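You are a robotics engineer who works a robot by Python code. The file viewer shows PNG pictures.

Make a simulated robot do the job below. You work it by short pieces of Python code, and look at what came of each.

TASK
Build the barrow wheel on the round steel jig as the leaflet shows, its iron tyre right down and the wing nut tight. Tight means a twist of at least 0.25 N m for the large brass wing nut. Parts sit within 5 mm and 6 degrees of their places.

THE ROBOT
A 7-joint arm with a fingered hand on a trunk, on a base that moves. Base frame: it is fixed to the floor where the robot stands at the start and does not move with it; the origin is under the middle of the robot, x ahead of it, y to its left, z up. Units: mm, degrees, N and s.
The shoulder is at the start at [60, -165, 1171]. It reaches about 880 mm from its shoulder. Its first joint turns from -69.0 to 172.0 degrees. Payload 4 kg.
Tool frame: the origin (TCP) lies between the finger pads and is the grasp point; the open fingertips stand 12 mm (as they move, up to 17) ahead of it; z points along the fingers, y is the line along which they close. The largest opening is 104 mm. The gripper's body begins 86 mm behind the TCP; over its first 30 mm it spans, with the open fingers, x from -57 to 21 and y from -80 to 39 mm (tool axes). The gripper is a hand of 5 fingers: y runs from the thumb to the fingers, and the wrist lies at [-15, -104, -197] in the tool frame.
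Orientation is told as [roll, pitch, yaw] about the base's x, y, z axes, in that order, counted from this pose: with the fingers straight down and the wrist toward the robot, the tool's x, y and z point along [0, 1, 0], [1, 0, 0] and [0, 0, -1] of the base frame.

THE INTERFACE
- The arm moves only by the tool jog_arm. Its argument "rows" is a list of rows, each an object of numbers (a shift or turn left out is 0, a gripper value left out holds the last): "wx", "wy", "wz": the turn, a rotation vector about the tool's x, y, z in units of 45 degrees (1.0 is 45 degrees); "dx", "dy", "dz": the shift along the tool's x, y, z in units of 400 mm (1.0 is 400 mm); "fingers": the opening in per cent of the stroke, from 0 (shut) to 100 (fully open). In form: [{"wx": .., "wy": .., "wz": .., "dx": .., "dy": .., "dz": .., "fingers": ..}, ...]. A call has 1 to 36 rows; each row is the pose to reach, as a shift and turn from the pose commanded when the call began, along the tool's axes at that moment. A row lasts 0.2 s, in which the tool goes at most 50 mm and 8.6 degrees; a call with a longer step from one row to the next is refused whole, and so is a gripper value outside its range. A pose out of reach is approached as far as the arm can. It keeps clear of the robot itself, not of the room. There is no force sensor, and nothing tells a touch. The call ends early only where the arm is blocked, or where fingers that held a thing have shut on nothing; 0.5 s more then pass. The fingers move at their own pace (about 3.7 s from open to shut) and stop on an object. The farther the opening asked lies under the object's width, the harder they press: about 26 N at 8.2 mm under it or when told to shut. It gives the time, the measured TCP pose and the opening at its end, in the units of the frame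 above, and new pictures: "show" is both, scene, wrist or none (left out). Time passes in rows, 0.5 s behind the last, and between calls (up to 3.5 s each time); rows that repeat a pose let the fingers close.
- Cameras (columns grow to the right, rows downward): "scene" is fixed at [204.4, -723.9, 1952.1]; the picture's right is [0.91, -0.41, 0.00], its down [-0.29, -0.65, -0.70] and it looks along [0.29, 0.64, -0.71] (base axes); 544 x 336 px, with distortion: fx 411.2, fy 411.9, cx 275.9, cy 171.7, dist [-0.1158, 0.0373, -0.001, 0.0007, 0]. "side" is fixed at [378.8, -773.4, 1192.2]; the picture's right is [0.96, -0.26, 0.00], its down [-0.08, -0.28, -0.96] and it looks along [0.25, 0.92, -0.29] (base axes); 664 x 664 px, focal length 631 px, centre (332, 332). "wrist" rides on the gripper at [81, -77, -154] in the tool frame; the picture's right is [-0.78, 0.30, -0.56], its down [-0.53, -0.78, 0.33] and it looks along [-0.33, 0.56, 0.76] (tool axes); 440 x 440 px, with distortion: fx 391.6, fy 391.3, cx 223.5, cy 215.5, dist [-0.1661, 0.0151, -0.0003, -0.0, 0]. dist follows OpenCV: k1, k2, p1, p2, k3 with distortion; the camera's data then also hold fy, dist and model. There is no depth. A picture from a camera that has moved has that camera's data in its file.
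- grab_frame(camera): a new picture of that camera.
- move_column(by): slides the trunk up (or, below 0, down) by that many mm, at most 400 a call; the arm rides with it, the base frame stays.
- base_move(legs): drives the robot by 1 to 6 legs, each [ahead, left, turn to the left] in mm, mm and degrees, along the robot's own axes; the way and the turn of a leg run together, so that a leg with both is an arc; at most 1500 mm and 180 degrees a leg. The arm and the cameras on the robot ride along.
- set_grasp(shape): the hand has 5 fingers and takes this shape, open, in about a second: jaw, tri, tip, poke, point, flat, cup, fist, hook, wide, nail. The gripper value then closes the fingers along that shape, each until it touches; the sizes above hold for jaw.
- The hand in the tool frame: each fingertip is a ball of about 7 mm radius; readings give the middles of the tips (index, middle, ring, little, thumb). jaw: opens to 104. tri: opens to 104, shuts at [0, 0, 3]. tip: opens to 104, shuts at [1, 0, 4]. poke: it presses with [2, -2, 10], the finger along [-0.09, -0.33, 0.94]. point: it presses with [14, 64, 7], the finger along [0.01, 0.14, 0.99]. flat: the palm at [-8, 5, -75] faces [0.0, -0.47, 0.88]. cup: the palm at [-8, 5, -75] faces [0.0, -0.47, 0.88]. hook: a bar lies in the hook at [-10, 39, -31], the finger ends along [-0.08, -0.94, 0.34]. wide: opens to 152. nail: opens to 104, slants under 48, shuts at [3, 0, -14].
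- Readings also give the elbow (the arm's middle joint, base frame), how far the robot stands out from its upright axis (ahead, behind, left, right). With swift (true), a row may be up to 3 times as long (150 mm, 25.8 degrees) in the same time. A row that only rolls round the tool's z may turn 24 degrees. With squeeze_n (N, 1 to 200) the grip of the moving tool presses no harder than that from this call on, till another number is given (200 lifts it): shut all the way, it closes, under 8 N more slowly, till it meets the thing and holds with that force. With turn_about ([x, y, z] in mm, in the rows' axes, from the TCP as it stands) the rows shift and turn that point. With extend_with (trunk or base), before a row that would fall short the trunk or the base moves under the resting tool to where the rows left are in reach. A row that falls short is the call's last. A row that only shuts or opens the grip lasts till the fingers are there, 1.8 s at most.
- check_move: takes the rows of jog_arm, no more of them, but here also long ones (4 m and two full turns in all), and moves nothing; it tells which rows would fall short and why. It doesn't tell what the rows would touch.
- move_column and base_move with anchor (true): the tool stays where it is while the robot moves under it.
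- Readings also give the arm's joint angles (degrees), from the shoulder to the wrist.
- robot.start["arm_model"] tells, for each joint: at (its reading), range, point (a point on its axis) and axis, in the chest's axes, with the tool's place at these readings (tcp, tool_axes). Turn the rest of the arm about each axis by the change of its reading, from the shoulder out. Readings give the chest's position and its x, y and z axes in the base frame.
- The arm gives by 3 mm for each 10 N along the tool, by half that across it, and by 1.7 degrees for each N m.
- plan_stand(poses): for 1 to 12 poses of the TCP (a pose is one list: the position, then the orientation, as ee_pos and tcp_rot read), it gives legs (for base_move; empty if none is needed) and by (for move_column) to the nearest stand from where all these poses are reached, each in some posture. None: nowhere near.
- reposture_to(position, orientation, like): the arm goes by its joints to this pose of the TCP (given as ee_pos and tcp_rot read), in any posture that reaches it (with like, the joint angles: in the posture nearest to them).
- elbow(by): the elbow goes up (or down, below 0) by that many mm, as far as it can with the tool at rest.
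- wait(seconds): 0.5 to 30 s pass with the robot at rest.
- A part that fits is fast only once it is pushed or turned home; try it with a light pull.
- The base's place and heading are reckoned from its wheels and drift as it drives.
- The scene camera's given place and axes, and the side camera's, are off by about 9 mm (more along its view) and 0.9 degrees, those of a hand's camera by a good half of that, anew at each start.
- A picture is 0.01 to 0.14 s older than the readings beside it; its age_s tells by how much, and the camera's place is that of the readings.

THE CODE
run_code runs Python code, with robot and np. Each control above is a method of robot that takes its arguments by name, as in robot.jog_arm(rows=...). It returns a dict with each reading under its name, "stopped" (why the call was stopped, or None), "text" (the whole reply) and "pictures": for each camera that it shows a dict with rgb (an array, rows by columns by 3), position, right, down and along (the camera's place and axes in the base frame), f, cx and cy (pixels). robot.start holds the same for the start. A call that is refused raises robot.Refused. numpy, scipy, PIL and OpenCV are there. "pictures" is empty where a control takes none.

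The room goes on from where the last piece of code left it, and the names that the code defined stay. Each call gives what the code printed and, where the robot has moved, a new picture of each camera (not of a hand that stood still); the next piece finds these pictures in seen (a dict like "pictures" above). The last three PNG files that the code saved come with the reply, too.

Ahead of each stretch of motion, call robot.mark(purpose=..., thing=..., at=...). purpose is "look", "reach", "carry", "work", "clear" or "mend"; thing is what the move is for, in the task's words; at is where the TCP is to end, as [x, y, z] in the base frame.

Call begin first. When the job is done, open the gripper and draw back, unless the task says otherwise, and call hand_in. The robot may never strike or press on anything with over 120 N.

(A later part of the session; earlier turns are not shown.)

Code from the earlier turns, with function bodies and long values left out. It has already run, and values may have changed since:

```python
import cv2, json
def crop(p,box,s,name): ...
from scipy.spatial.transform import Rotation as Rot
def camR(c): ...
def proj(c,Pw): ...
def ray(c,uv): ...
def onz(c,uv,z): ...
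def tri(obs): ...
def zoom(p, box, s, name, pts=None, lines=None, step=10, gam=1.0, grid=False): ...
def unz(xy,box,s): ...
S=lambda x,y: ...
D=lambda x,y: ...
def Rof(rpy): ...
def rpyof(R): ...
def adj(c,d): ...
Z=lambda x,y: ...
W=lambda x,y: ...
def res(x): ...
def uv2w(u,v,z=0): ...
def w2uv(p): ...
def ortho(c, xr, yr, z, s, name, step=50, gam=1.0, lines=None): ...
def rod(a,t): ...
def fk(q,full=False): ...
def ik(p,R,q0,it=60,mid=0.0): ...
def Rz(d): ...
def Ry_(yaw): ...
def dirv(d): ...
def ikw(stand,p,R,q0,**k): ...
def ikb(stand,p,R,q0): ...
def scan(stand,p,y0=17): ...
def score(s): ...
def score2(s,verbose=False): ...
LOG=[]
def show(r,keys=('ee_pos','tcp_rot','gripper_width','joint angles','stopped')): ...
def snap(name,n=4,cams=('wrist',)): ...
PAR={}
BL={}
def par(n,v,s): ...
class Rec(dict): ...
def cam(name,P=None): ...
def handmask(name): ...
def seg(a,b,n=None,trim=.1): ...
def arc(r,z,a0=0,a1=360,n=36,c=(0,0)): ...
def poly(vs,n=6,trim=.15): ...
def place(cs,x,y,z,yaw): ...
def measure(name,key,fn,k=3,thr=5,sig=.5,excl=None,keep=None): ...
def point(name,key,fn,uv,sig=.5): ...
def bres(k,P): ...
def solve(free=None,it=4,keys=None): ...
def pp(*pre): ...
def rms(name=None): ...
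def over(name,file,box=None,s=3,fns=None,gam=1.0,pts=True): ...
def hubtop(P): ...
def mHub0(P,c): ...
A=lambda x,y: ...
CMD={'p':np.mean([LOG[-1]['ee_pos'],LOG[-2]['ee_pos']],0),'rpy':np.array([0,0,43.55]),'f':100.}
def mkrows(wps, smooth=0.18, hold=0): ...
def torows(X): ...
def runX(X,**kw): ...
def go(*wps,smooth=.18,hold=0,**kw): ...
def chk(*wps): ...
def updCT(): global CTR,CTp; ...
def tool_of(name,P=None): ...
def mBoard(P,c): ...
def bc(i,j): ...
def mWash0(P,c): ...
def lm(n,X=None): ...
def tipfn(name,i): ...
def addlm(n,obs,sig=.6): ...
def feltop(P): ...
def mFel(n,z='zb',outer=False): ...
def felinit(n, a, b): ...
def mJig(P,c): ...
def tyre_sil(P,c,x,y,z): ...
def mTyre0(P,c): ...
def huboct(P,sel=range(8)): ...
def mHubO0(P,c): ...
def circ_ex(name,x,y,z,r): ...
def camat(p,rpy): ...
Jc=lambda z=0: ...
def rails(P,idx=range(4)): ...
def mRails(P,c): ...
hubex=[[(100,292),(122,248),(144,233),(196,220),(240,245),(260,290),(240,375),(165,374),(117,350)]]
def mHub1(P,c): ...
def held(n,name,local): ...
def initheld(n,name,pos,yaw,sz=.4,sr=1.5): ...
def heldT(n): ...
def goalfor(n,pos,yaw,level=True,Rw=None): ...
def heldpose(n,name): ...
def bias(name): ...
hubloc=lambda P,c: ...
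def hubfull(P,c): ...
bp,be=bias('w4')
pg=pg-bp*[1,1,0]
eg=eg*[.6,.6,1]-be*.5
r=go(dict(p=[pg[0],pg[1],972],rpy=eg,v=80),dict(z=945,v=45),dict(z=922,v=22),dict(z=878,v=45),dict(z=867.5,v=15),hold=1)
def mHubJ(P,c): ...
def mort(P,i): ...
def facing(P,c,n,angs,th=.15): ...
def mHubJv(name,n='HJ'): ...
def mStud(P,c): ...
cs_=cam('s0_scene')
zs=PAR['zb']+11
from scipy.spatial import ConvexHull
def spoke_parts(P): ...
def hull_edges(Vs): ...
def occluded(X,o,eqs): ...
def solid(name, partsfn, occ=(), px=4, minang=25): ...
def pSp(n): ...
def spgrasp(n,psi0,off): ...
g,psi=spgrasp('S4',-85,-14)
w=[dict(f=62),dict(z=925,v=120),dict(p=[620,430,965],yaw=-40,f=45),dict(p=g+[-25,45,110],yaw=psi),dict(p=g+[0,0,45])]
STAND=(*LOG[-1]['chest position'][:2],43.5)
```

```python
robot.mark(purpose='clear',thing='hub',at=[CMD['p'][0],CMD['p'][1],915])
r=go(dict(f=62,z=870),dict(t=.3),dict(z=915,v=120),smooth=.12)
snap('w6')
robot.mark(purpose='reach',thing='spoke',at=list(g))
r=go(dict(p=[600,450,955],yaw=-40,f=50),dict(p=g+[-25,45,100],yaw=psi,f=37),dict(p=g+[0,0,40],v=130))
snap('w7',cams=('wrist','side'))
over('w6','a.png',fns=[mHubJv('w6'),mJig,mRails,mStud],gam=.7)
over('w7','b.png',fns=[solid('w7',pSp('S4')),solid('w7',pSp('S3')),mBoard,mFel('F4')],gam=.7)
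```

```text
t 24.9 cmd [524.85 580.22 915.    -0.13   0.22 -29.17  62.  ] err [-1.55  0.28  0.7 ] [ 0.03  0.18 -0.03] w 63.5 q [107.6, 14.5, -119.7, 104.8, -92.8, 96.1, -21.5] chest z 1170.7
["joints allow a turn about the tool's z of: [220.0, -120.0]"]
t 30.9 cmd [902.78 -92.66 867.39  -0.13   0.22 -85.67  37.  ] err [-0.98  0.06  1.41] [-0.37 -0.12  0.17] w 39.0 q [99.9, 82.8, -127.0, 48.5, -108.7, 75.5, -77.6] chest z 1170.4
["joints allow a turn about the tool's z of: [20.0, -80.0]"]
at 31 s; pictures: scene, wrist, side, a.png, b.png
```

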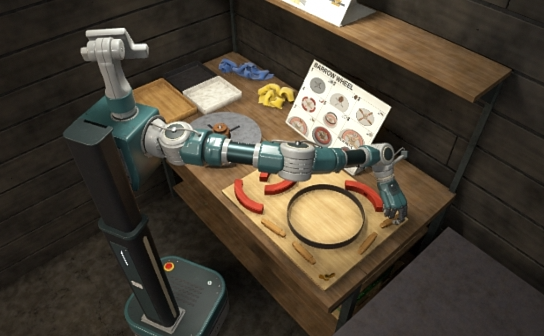

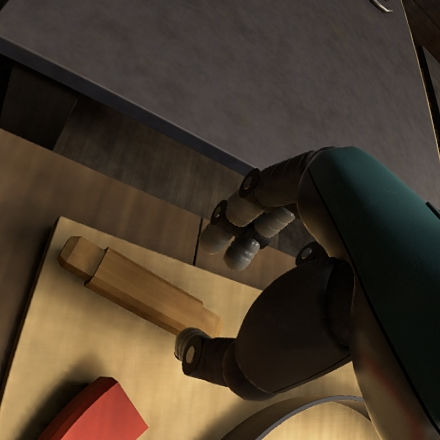

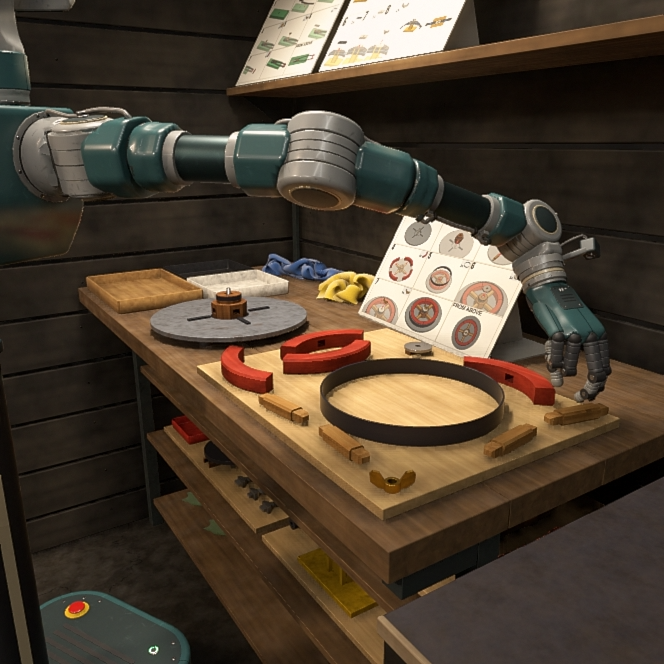

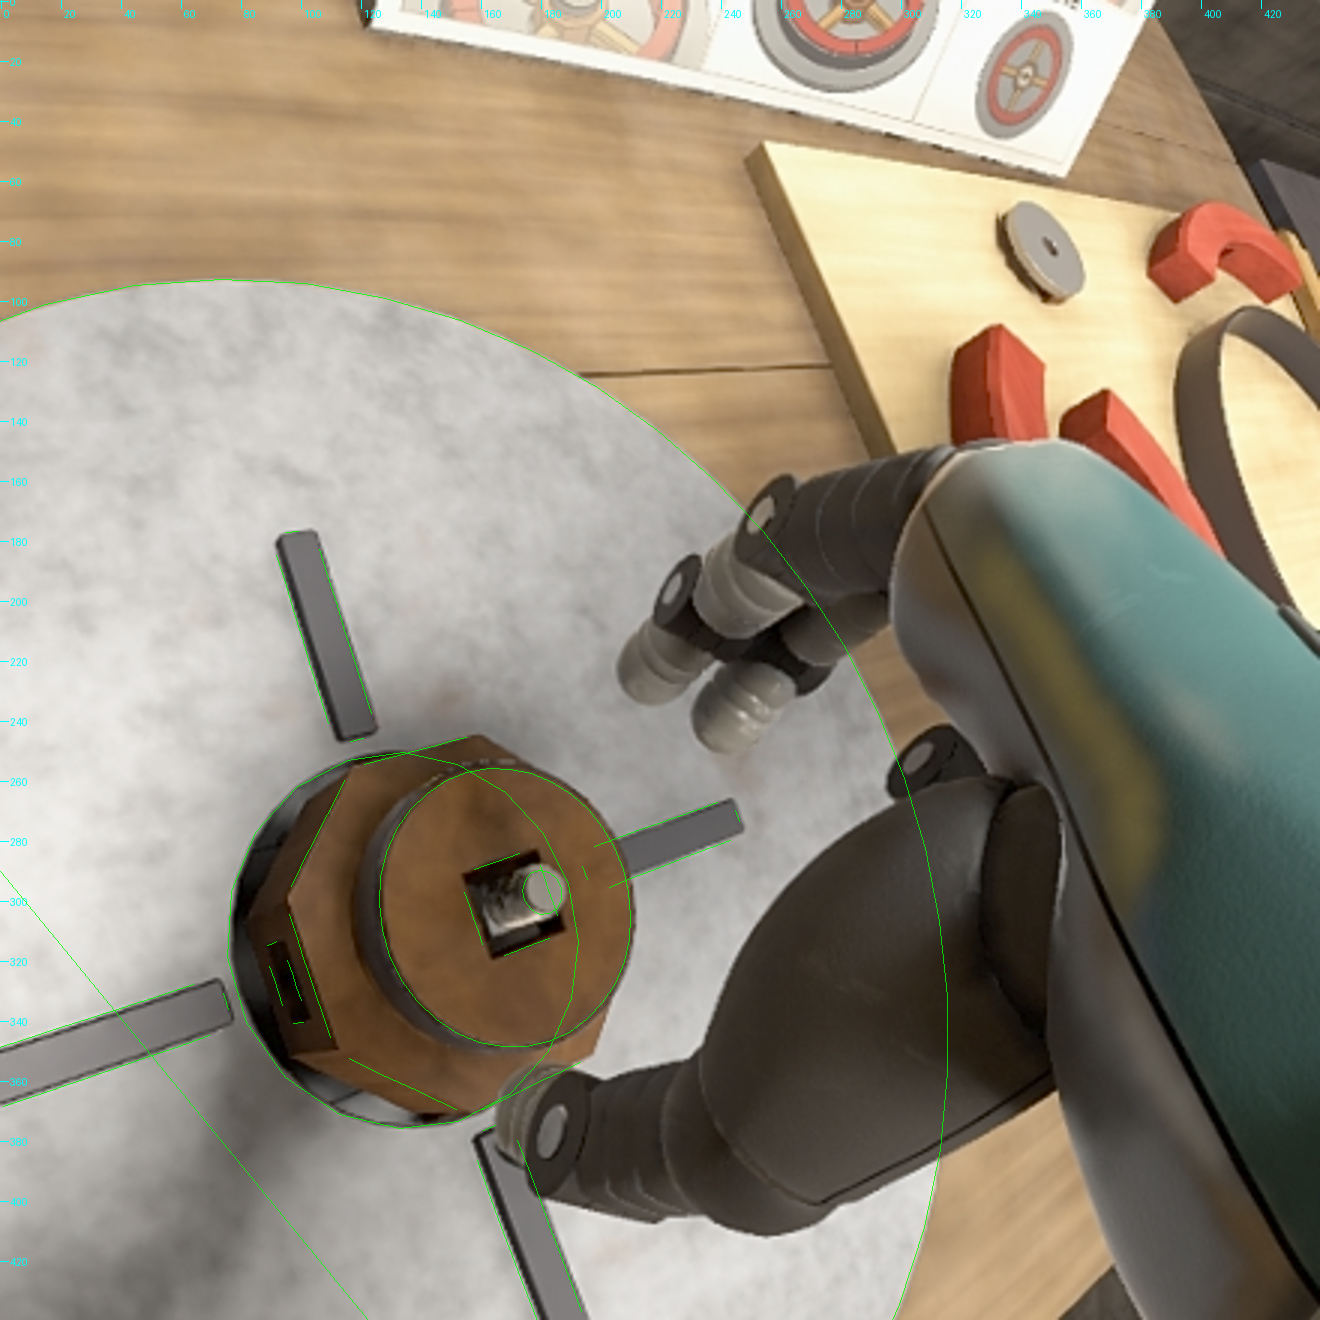

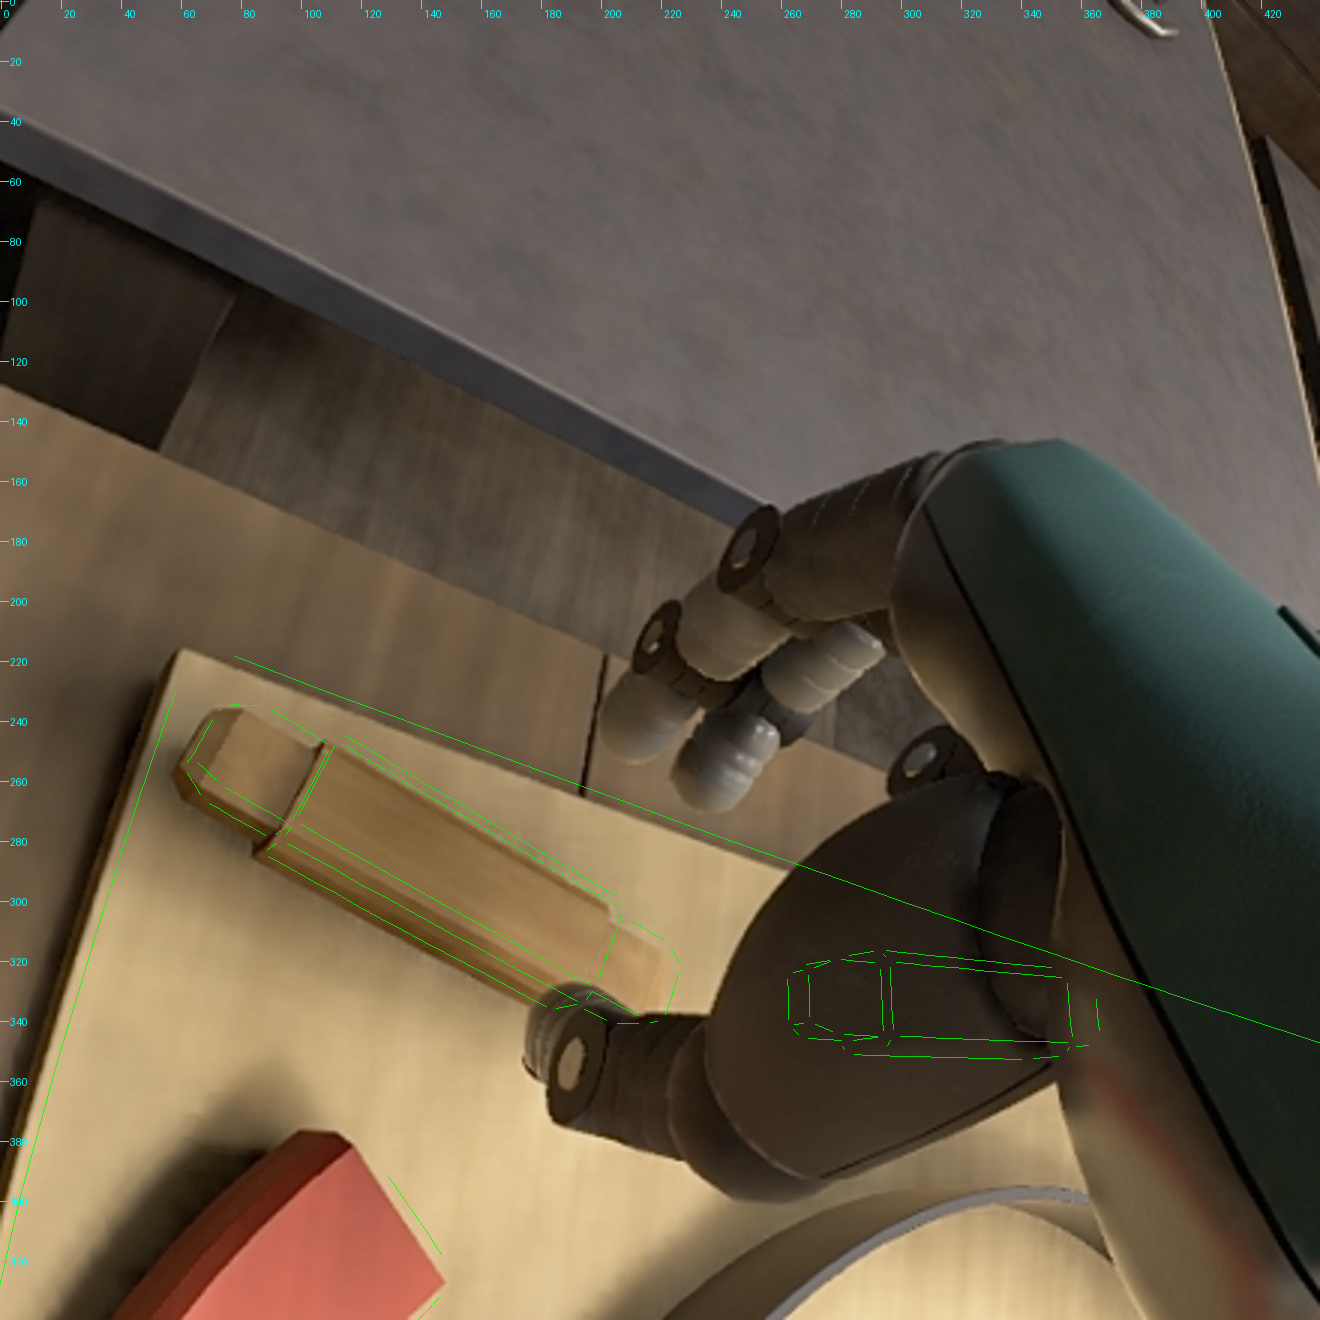

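```python
def hubsil(name,n='HJ'):
    c=cam(name); X=np.concatenate(place([arc(40,20),arc(40,51),arc(28.5,69),arc(5,83)],PAR['J.x'],PAR['J.y'],PAR['HJ.z'],0)); return cv2.convexHull(proj(c,X).astype(np.float32))[:,0]
def sil(name,X,grow=3):
    q=proj(cam(name),np.concatenate(X) if isinstance(X,list) else X); q=np.concatenate([q+grow*np.array(d) for d in [(1,0),(0,1),(-1,0),(0,-1)]]); return cv2.convexHull(q.astype(np.float32))[:,0]
def measjig(n,k=2,ex=[]):
    e=[hubsil(n)]+ex
    measure(n,'rails',mRails,k=k,excl=e);measure(n,'jig',mJig,k=k,excl=e);measure(n,'hub',mHubJv(n),k=k,thr=3,excl=ex);measure(n,'studc',mStud,k=min(k,2))
measjig('w6'); measure('w6','board',mBoard,k=2,excl=[hubsil('w6')])
point('w7','boardFR',bc(1,-1),A(181,648)); solve(it=4)
for k in (3,2,1.5):
    measure('w7','board',mBoard,k=k);measure('w7','S4',solid('w7',pSp('S4')),k=k,thr=3);measure('w7','F4',mFel('F4'),k=k);measure('w7','tyre',mTyre0,k=k)
    solve(it=2)
pp('wm','zb','zj','J.','HJ','S','sp.','ty','T0','w7'); print([bias(n) for n in ('w6','w7')])
over('w7','a.png',(40,200,240,350),6,gam=.7); over('w7','b.png',(200,370,400,440),6,gam=.7)
```

```text
code14:54: RuntimeWarning: invalid value encountered in cast
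  ui=uv.round().astype(int).clip(0,[Wd-1,H-1]); ok&=m[ui[:,1],ui[:,0]]==0
wm0=4.83(0.39)  wm1=-1.46(0.42)  wm2=-1.06(0.62)  wm3=-0.13(0.06)  wm4=0.26(0.05)  wm5=0.08(0.05)  zb=813.85(0.53)  J.x=525.85(0.44)  J.y=580.31(0.49)  J.t=16.16(0.06)  zj=824.87(0.55)  T0.x=717.01(0.49)  T0.y=27.13(0.46)  ty.r=133.14(0.22)  ty.h=27.77(0.19)  ty.w=1.85(0.23)  HJ.x=525.61(0.45)  HJ.y=580.22(0.48)  HJ.z=804.63(0.58)  HJ.t=16.20(0.14)  S1.x=530.16(0.55)  S1.y=54.95(0.66)  S1.t=115.54(0.38)  S2.x=579.26(0.59)  S2.y=-77.32(0.63)  S2.t=104.67(0.28)  S3.x=787.58(0.62)  S3.y=-133.15(0.58)  S3.t=24.94(0.27)  S4.x=917.49(0.54)  S4.y=-90.57(0.56)  S4.t=4.57(0.11)  sp.b=32.04(0.13)  sp.w=11.02(0.05)  sp.h=9.13(0.06)  sp.c=2.99(0.06)  sp.l=51.94(0.17)  sp.tw=8.12(0.06)  sp.th=6.08(0.10)  sp.tl=4.52(0.13)  sp.tc=2.45(0.13)  w7:0=0.58(0.39)  w7:1=-0.34(0.40)  w7:2=-0.17(0.37)  w7:3=0.06(0.07)  w7:4=0.07(0.07)  w7:5=-0.04(0.07)
[(array([-1.93,  0.78,  1.86]), array([-0.  ,  0.27, -0.02])), (array([-0.68,  0.16,  0.84]), array([-0.34, -0.04,  0.14]))]
at 31 s; pictures: a.png, b.png
```

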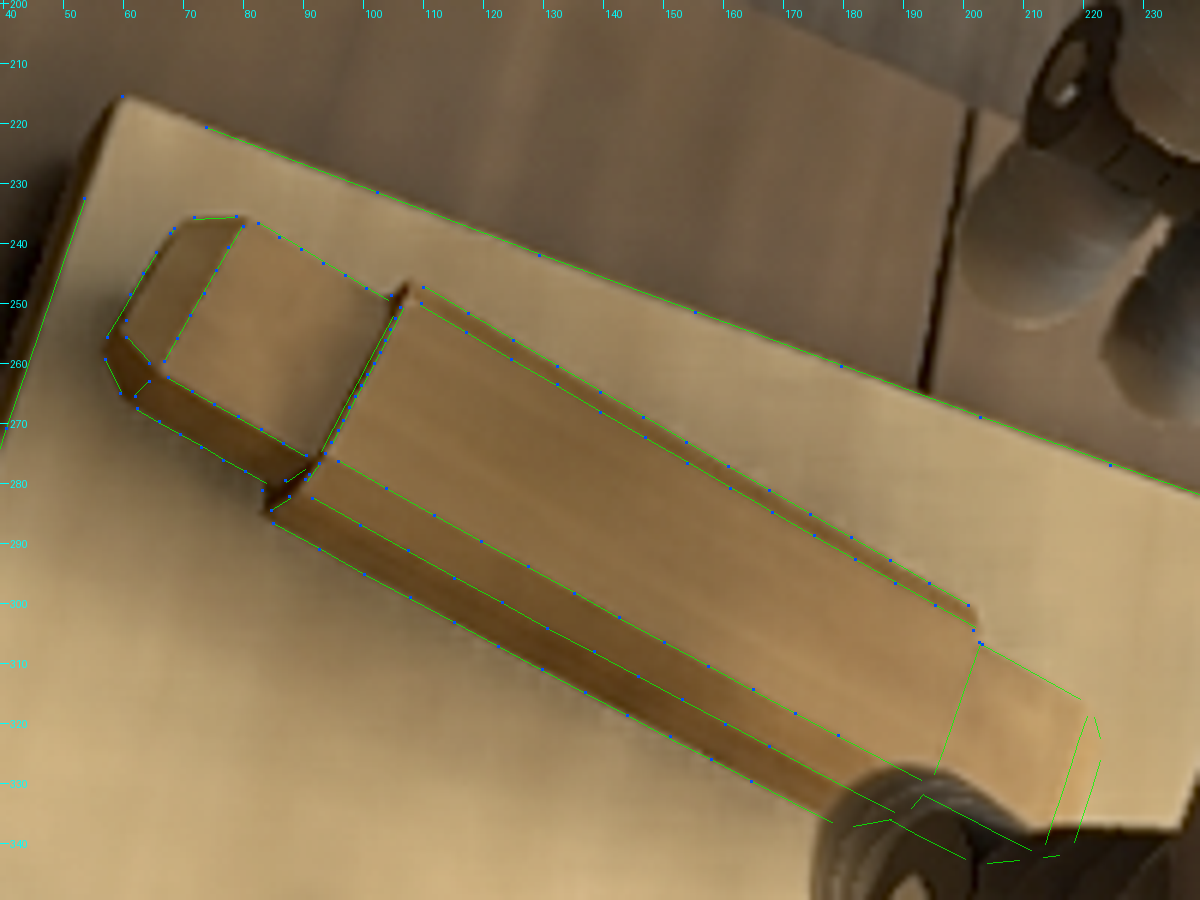

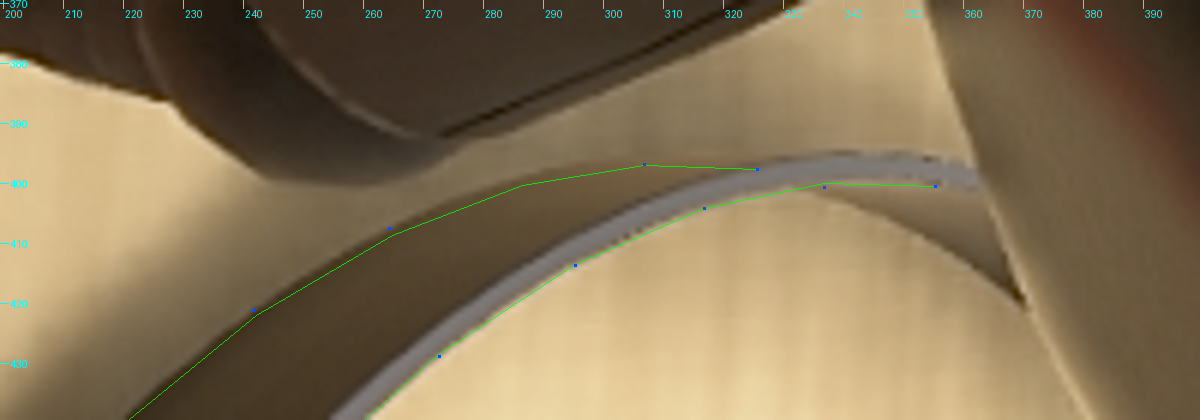

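```python
import warnings; warnings.filterwarnings('ignore')
def pick_spoke(n,psi0,off,pic,nxt):
    g,psi=spgrasp(n,psi0,off); bp,be=bias(pic); g=g-bp*[1,1,0]; g[2]=PAR['zb']+11.7
    robot.mark(purpose='reach',thing='spoke',at=list(g))
    r=go(dict(p=g+[0,0,18],rpy=np.array([0,0,psi])-be*.7+CMD['rpy']*[0,0,0],v=80),dict(p=g,v=45,f=32),dict(t=.3),dict(f=8),hold=2,smooth=.15)
    print(r['fingertips']); snap(nxt); return r
def zsp(): return PAR['zj']+14.3
def carry_spoke(phi,psi,off,via,nxt):
    pre=Jc(zsp()+3.7+3)+(94+abs(off))*dirv(phi)
    robot.mark(purpose='carry',thing='spoke',at=list(pre))
    r=go(dict(z=875,v=120),*via,dict(p=pre+[0,0,45]+8*dirv(phi),yaw=psi),dict(p=pre,v=60))
    snap(nxt,cams=('wrist','side')); return r
r=pick_spoke('S4',-85,-14,'w7','w8')
if 15<r['gripper_width']<26:
    r=carry_spoke(PAR['J.t']+180,PAR['J.t']-90,-14,[dict(p=[820,10,915]),dict(p=[470,440,915],yaw=-75)],'w9')
over('w8','a.png',fns=[solid('w8',pSp('S4')),mBoard,mFel('F4')],gam=.7)
```

```text
t 34.5 cmd [904.22 -91.85 825.55   0.24   0.03 -85.52   8.  ] err [-0.92 -0.55  1.05] [-0.34 -0.23 -0.08] w 19.4 q [90.0, 78.9, -128.4, 44.3, -101.2, 68.3, -75.3] chest z 1170.4
["joints allow a turn about the tool's z of: [20.0, -70.0]"]
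[[7.9, 17.3, 4.5], [-7.8, 17.0, 3.2], [-24.5, -4.9, -64.8], [-36.7, -4.6, -70.2], [1.2, -14.4, 2.8]]
t 41.5 cmd [422.12 550.25 845.87   0.24   0.03 -73.84   8.  ] err [-0.02 -0.05  1.63] [-0.34  0.17  0.04] w 19.3 q [92.6, 7.5, -114.8, 97.7, -74.6, 98.8, 24.9] chest z 1171.0
["joints allow a turn about the tool's z of: [150.0, -190.0]"]
at 41 s; pictures: scene, wrist, side, a.png
```

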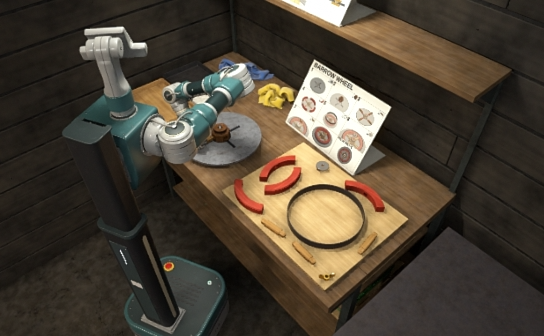

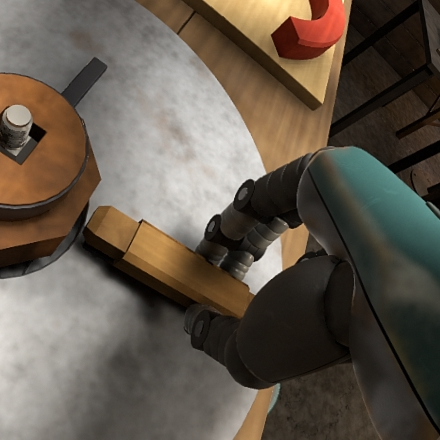

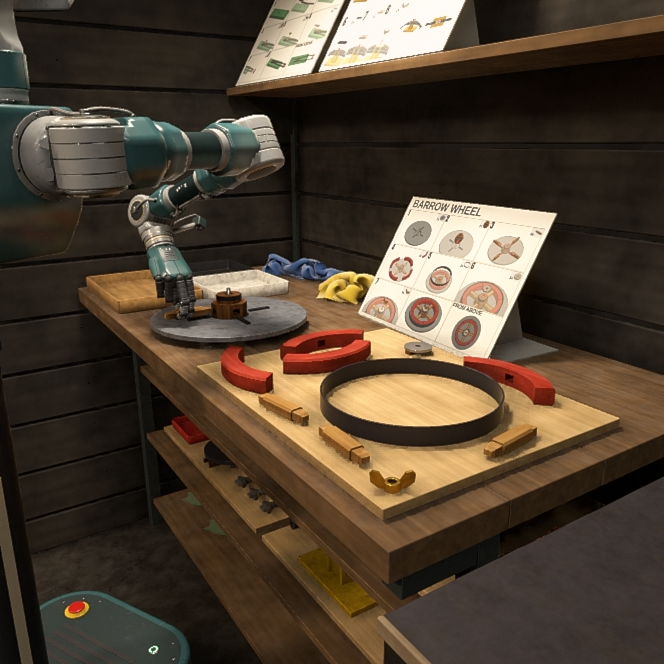

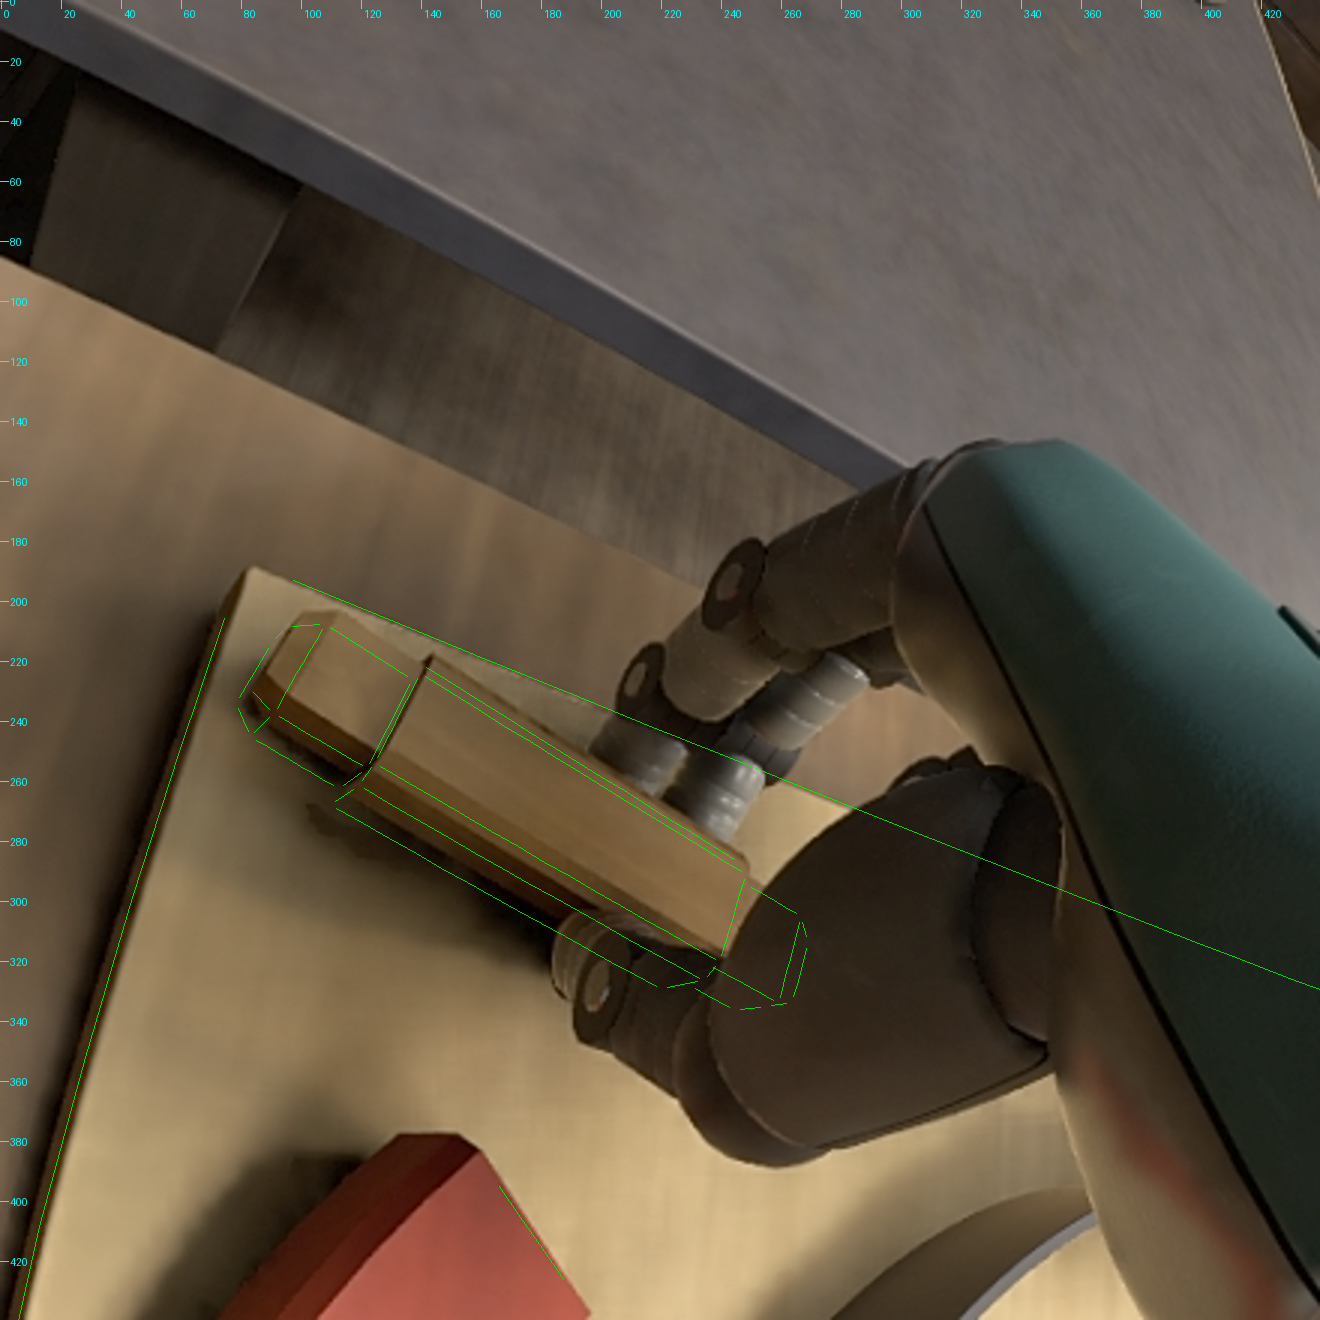

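```python
spl=lambda P,c:spoke_parts(P)
def fit_held_spoke(h,pic,side=True,ks=(6,4,2.5,1.5,1.5)):
    for k in ks:
        measure(pic,h,solid(pic,held(h,pic,spl)),k=k,thr=3,sig=.5 if k<3 else 1.5)
        if side and k<2: measure(pic+'_side',h,solid(pic+'_side',held(h,pic,spl),minang=100,px=2),k=1.25,thr=6,sig=.4)
        solve([h],it=3)
def rel(h,pic,phi):
    p,e=heldpose(h,pic); d=Rz(phi).T@(p-[PAR['HJ.x'],PAR['HJ.y'],PAR['zj']]); return d,np.array([e[0],e[1],(e[2]-phi+90)%180-90])
initheld('h4','w8',[PAR['S4.x'],PAR['S4.y'],PAR['zb']+9.6],PAR['S4.t'],sz=.8,sr=4)
fit_held_spoke('h4','w9',side=False); pp('h4')
ex=[sil('w9',held('h4','w9',spl)(PAR,None))]
for k in (3,1.5): measjig('w9',k,ex); measure('w9','board',mBoard,k=k); measure('w9','F1',mFel('F1'),k=k); solve(it=2)
pp('h4','wm','zj','J.','HJ','w9'); print(bias('w9'),rel('h4','w9',PAR['HJ.t']+180))
over('w9','a.png',(0,40,280,360),4,gam=.7)
over('w9_side','b.png',(150,280,260,335),12,fns=[solid('w9_side',held('h4','w9',spl)),mHubJv('w9_side'),mRails],gam=.7)
```

```text
h4.x=2.09(0.22)  h4.y=14.40(0.07)  h4.z=-4.11(0.47)  h4.rx=1.42(0.31)  h4.ry=0.87(0.43)  h4.rz=89.40(0.21)
wm0=4.71(0.36)  wm1=-1.59(0.36)  wm2=-1.16(0.50)  wm3=-0.12(0.05)  wm4=0.30(0.05)  wm5=0.09(0.05)  J.x=525.99(0.35)  J.y=580.47(0.39)  J.t=16.18(0.05)  zj=824.81(0.50)  HJ.x=525.77(0.36)  HJ.y=580.27(0.40)  HJ.z=804.55(0.52)  HJ.t=16.22(0.13)  h4.x=2.16(0.40)  h4.y=14.46(0.35)  h4.z=-3.95(0.60)  h4.rx=1.39(0.37)  h4.ry=1.05(0.54)  h4.rz=89.33(0.27)  w9:0=0.33(0.31)  w9:1=-0.08(0.32)  w9:2=-0.19(0.30)  w9:3=0.06(0.05)  w9:4=0.11(0.05)  w9:5=-0.00(0.06)
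(array([-0.48,  1.78,  1.84]), array([-0.42,  0.01, -0.04])) (array([93.43,  0.19, 18.9 ]), array([ 1.42,  1.24, -0.77]))
at 41 s; pictures: a.png, b.png
```

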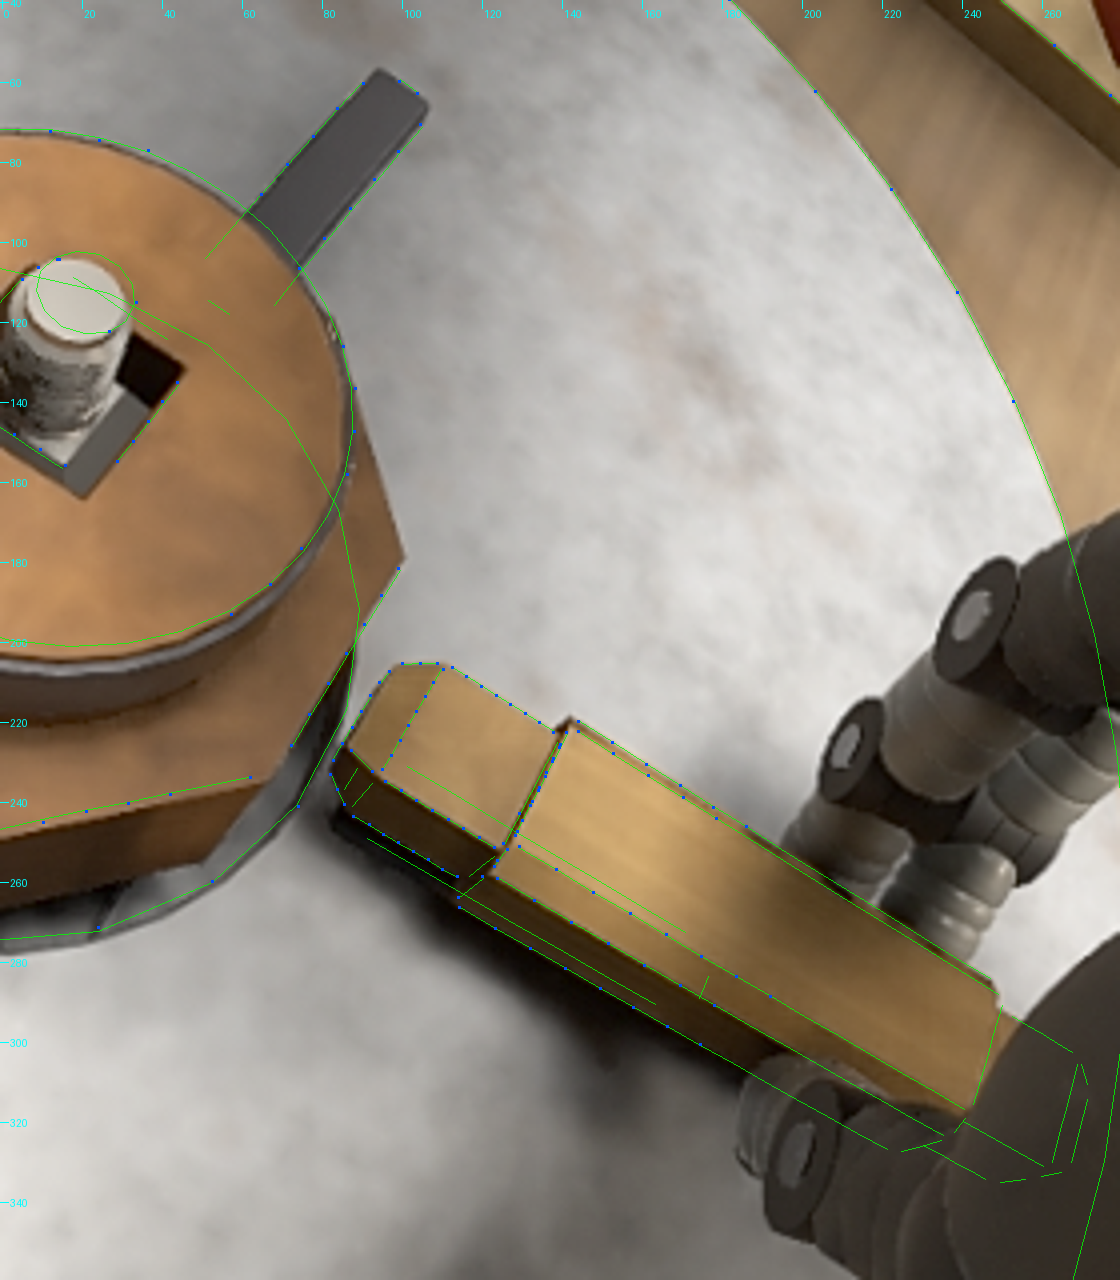

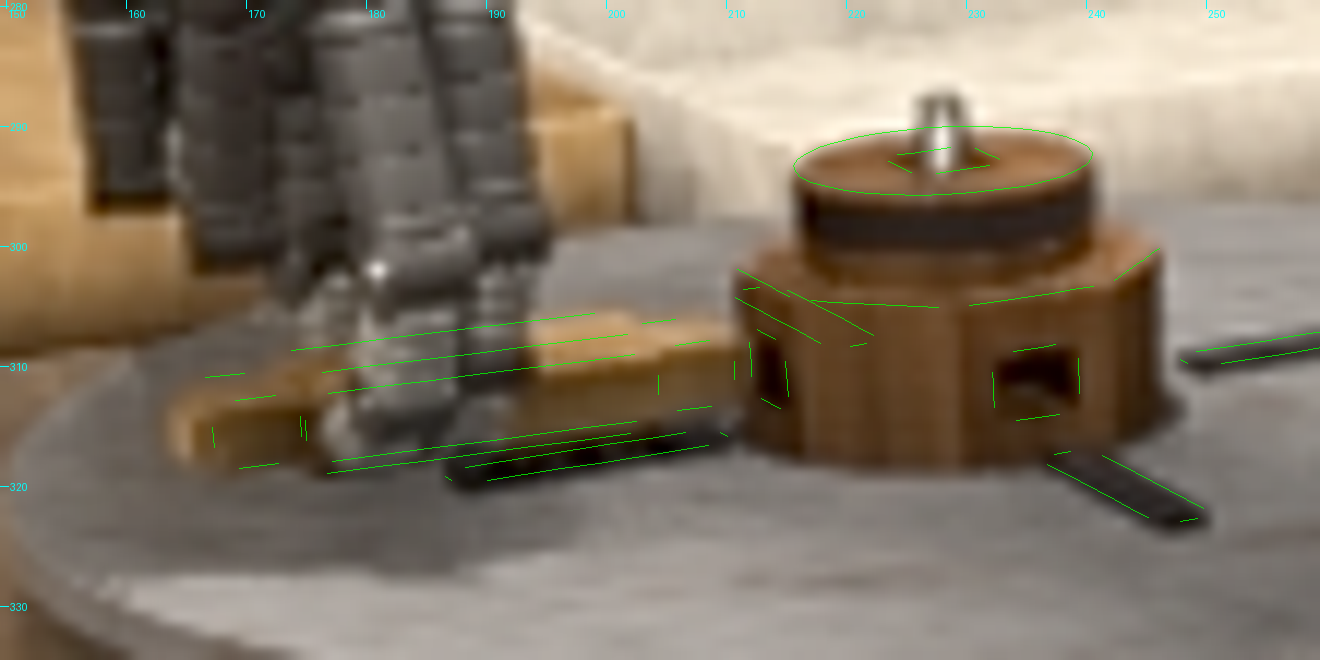

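```python
point('w9','stud',lm('stud'),unz((77,301),(0,40),4),.3)
def hc(i,j): return lambda P: Rz(P['HJ.t'])@[i*P['hub.a'],j*P['hub.a'],P['hub.h']]+[P['HJ.x'],P['HJ.y'],P['HJ.z']]
point('w9','b1',hc(-1,-1),unz((186,368),(0,40),4),.3);point('w9','b2',hc(-1,1),unz((82,498),(0,40),4),.3)
del BL[('w9','hub')]; solve(it=4)
for k in (2,1.5):
    for n in ('w5','w6','w9'): measjig(n,k,ex if n=='w9' else [])
    measure('w9_side','hub',mHubJv('w9_side'),k=1,excl=[sil('w9_side',held('h4','w9',spl)(PAR,None),1)])
    solve(it=3)
pp('h4','wm','zb','zj','J.','HJ','hub','mo','st.','ra.'); print(bias('w9'),rel('h4','w9',PAR['HJ.t']+180)); print('mortise above plate',PAR['HJ.z']+PAR['mo.z']-PAR['zj'])
over('w9','a.png',(0,40,280,360),4,gam=.7)
```

```text
wm0=4.39(0.36)  wm1=-2.34(0.36)  wm2=-1.22(0.50)  wm3=-0.18(0.05)  wm4=0.33(0.04)  wm5=0.11(0.05)  zb=813.94(0.48)  hub.h=68.44(0.26)  hub.r=26.85(0.04)  hub.a=8.65(0.03)  J.x=526.53(0.36)  J.y=580.97(0.39)  J.t=16.09(0.05)  zj=825.03(0.49)  hub.f=36.13(0.06)  hub.g=36.14(0.06)  hub.s=50.66(0.29)  ra.0=45.68(0.11)  ra.1=97.64(0.18)  ra.w=5.32(0.03)  ra.h=3.34(0.24)  st.h=61.17(0.22)  HJ.x=526.43(0.36)  HJ.y=580.77(0.38)  HJ.z=804.65(0.50)  HJ.t=16.22(0.12)  mo.w=8.31(0.07)  mo.h=6.36(0.19)  mo.z=34.66(0.33)  st.r=4.01(0.04)  h4.x=2.52(0.41)  h4.y=14.94(0.35)  h4.z=-3.91(0.60)  h4.rx=1.40(0.37)  h4.ry=1.04(0.54)  h4.rz=89.29(0.27)
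(array([-0.26,  1.  ,  1.33]), array([-0.41,  0.08, -0.02])) (array([93.73,  1.67, 18.21]), array([ 1.5 ,  1.21, -0.8 ]))
mortise above plate 14.282723455035807
at 41 s; pictures: a.png
```

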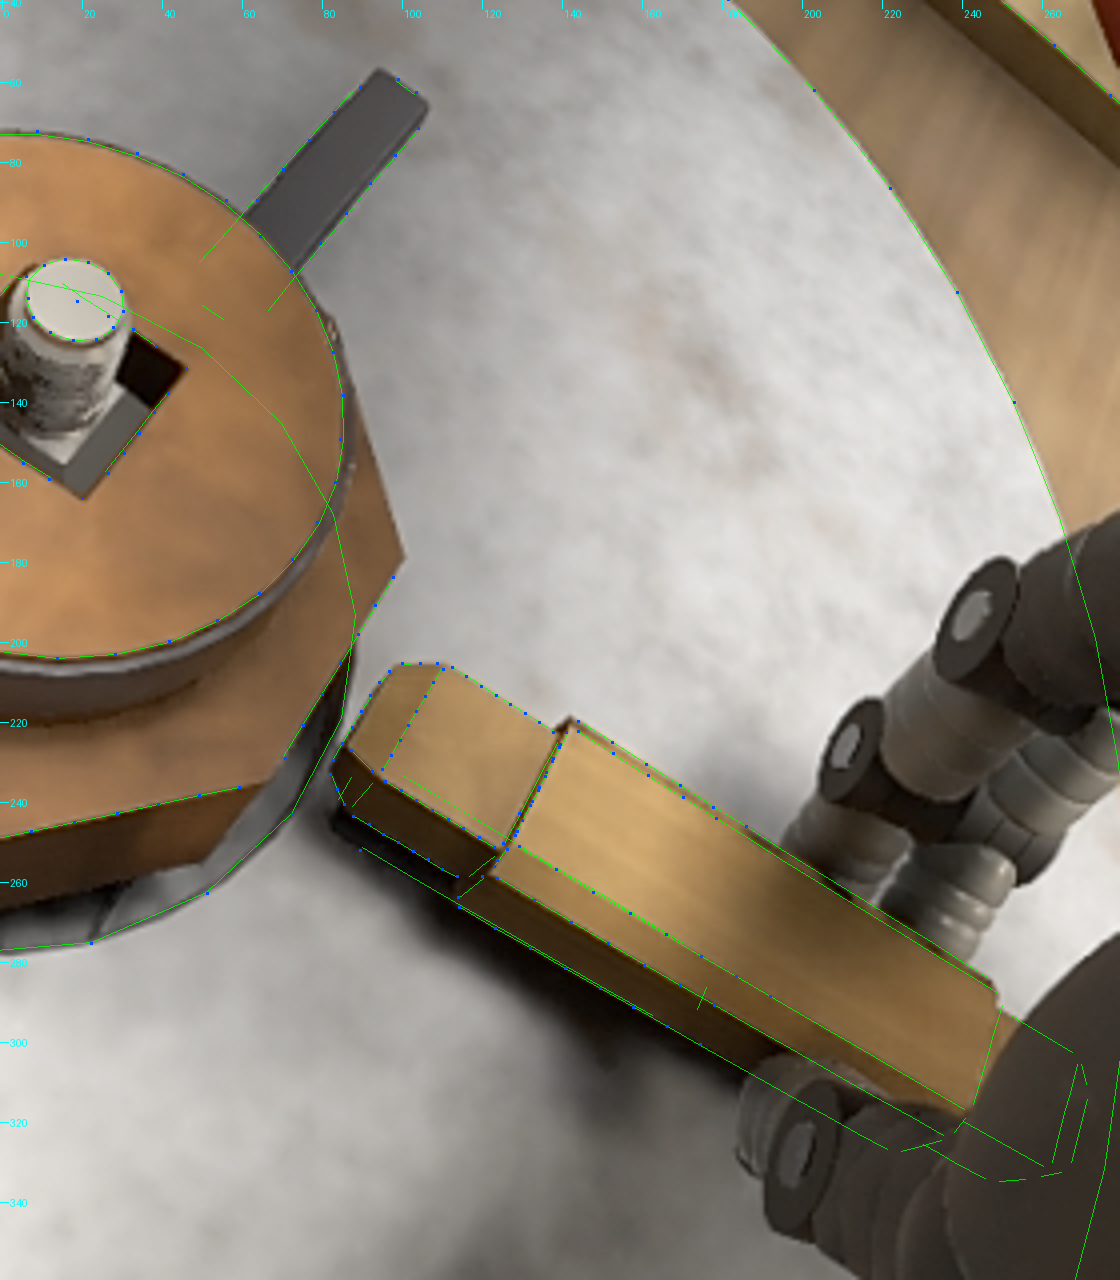

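```python
def Hc(z): return np.array([PAR['HJ.x'],PAR['HJ.y'],z])
def spoke_goal(h,pic,phi,rr,z=None,tf=.7):
    d,Ro=heldT(h); bp,be=bias(pic); _,e=heldpose(h,pic); yaw=phi+180*round((e[2]-phi)/180)
    Ro=Rot.from_euler('xyz',[PAR[h+'.rx']*tf,PAR[h+'.ry']*tf,PAR[h+'.rz']],degrees=True).as_matrix()
    Rh=Rz(yaw)@Ro.T; e=Rot.from_matrix(Rh).as_euler('xyz',degrees=True); e[2]+=360*round((CMD['rpy'][2]-e[2])/360)
    return Hc(z or zsp())+rr*dirv(phi)-Rh@d-bp,e-be
def insert_spoke(h,pic,phi,nxt,end=64.5):
    p1,e=spoke_goal(h,pic,phi,90); p2,_=spoke_goal(h,pic,phi,end)
    robot.mark(purpose='work',thing='spoke',at=list(p2))
    r=go(dict(p=p1,rpy=e,v=15),dict(p=p2,v=16),hold=1,smooth=.12); snap(nxt,cams=('wrist','side')); print(r['fingertips']); return r
def pSpJ(n): return lambda P,c:[(q+[P[n+'.r'],P[n+'.l'],0])@Rz(P[n+'.t']).T+[P['HJ.x'],P['HJ.y'],P['zj']+P[n+'.z']] for q in spoke_parts(P)]
INJ={}
def meas_spoke_in(pic,phi,n,r0=68,ks=(5,3,1.5,1.5)):
    par(n+'.r',r0,4);par(n+'.l',0,.5);par(n+'.t',phi,1);par(n+'.z',14.2,.4)
    others=[sil(pic,pSpJ(m)(PAR,None)) for a,m in INJ.items() if abs((a-phi+180)%360-180)>20]
    hubv=np.concatenate(place([arc(38.5,20),arc(38.5,50.5)],PAR['J.x'],PAR['J.y'],PAR['HJ.z'],0)); neck=np.concatenate(place([arc(28,50),arc(28,68.5)],PAR['J.x'],PAR['J.y'],PAR['HJ.z'],0))
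    for k in ks:
        measjig(pic,min(k,4),others+[sil(pic,pSpJ(n)(PAR,None))]); measure(pic,n,solid(pic,pSpJ(n),occ=[hubv,neck]),k=k,thr=3,sig=.5 if k<3 else 1.5); solve([n,pic+':'],it=2)
    pp(n); print(bias(pic)); INJ[round(phi/90)*90+16]=n
phi=PAR['HJ.t']+180
r=insert_spoke('h4','w9',phi,'w10'); meas_spoke_in('w10',phi,'Ka')
over('w10','a.png',(0,40,280,360),4,gam=.7)
over('w10_side','b.png',(150,280,260,335),12,fns=[solid('w10_side',pSpJ('Ka')),mHubJv('w10_side'),mRails],gam=.7)
```

```text
t 44.4 cmd [449.66 559.87 841.69   1.12  -1.06 -73.05   8.  ] err [-2.46 -1.97  1.91] [-0.32  0.06  0.05] w 19.3 q [92.6, 7.6, -116.1, 93.7, -76.4, 100.1, 20.3] chest z 1172.4
["joints allow a turn about the tool's z of: [160.0, -180.0]"]
[[7.6, 16.0, 3.9], [-8.0, 16.0, 2.5], [-24.5, -4.9, -64.8], [-36.7, -4.6, -70.2], [-1.0, -14.3, 2.8]]
Ka.r=67.99(4.00)  Ka.l=-0.08(0.28)  Ka.t=196.43(0.25)  Ka.z=14.10(0.33)
(array([-3.07, -0.06,  1.07]), array([-0.23,  0.02,  0.2 ]))
at 44 s; pictures: scene, wrist, side, a.png, b.png
```

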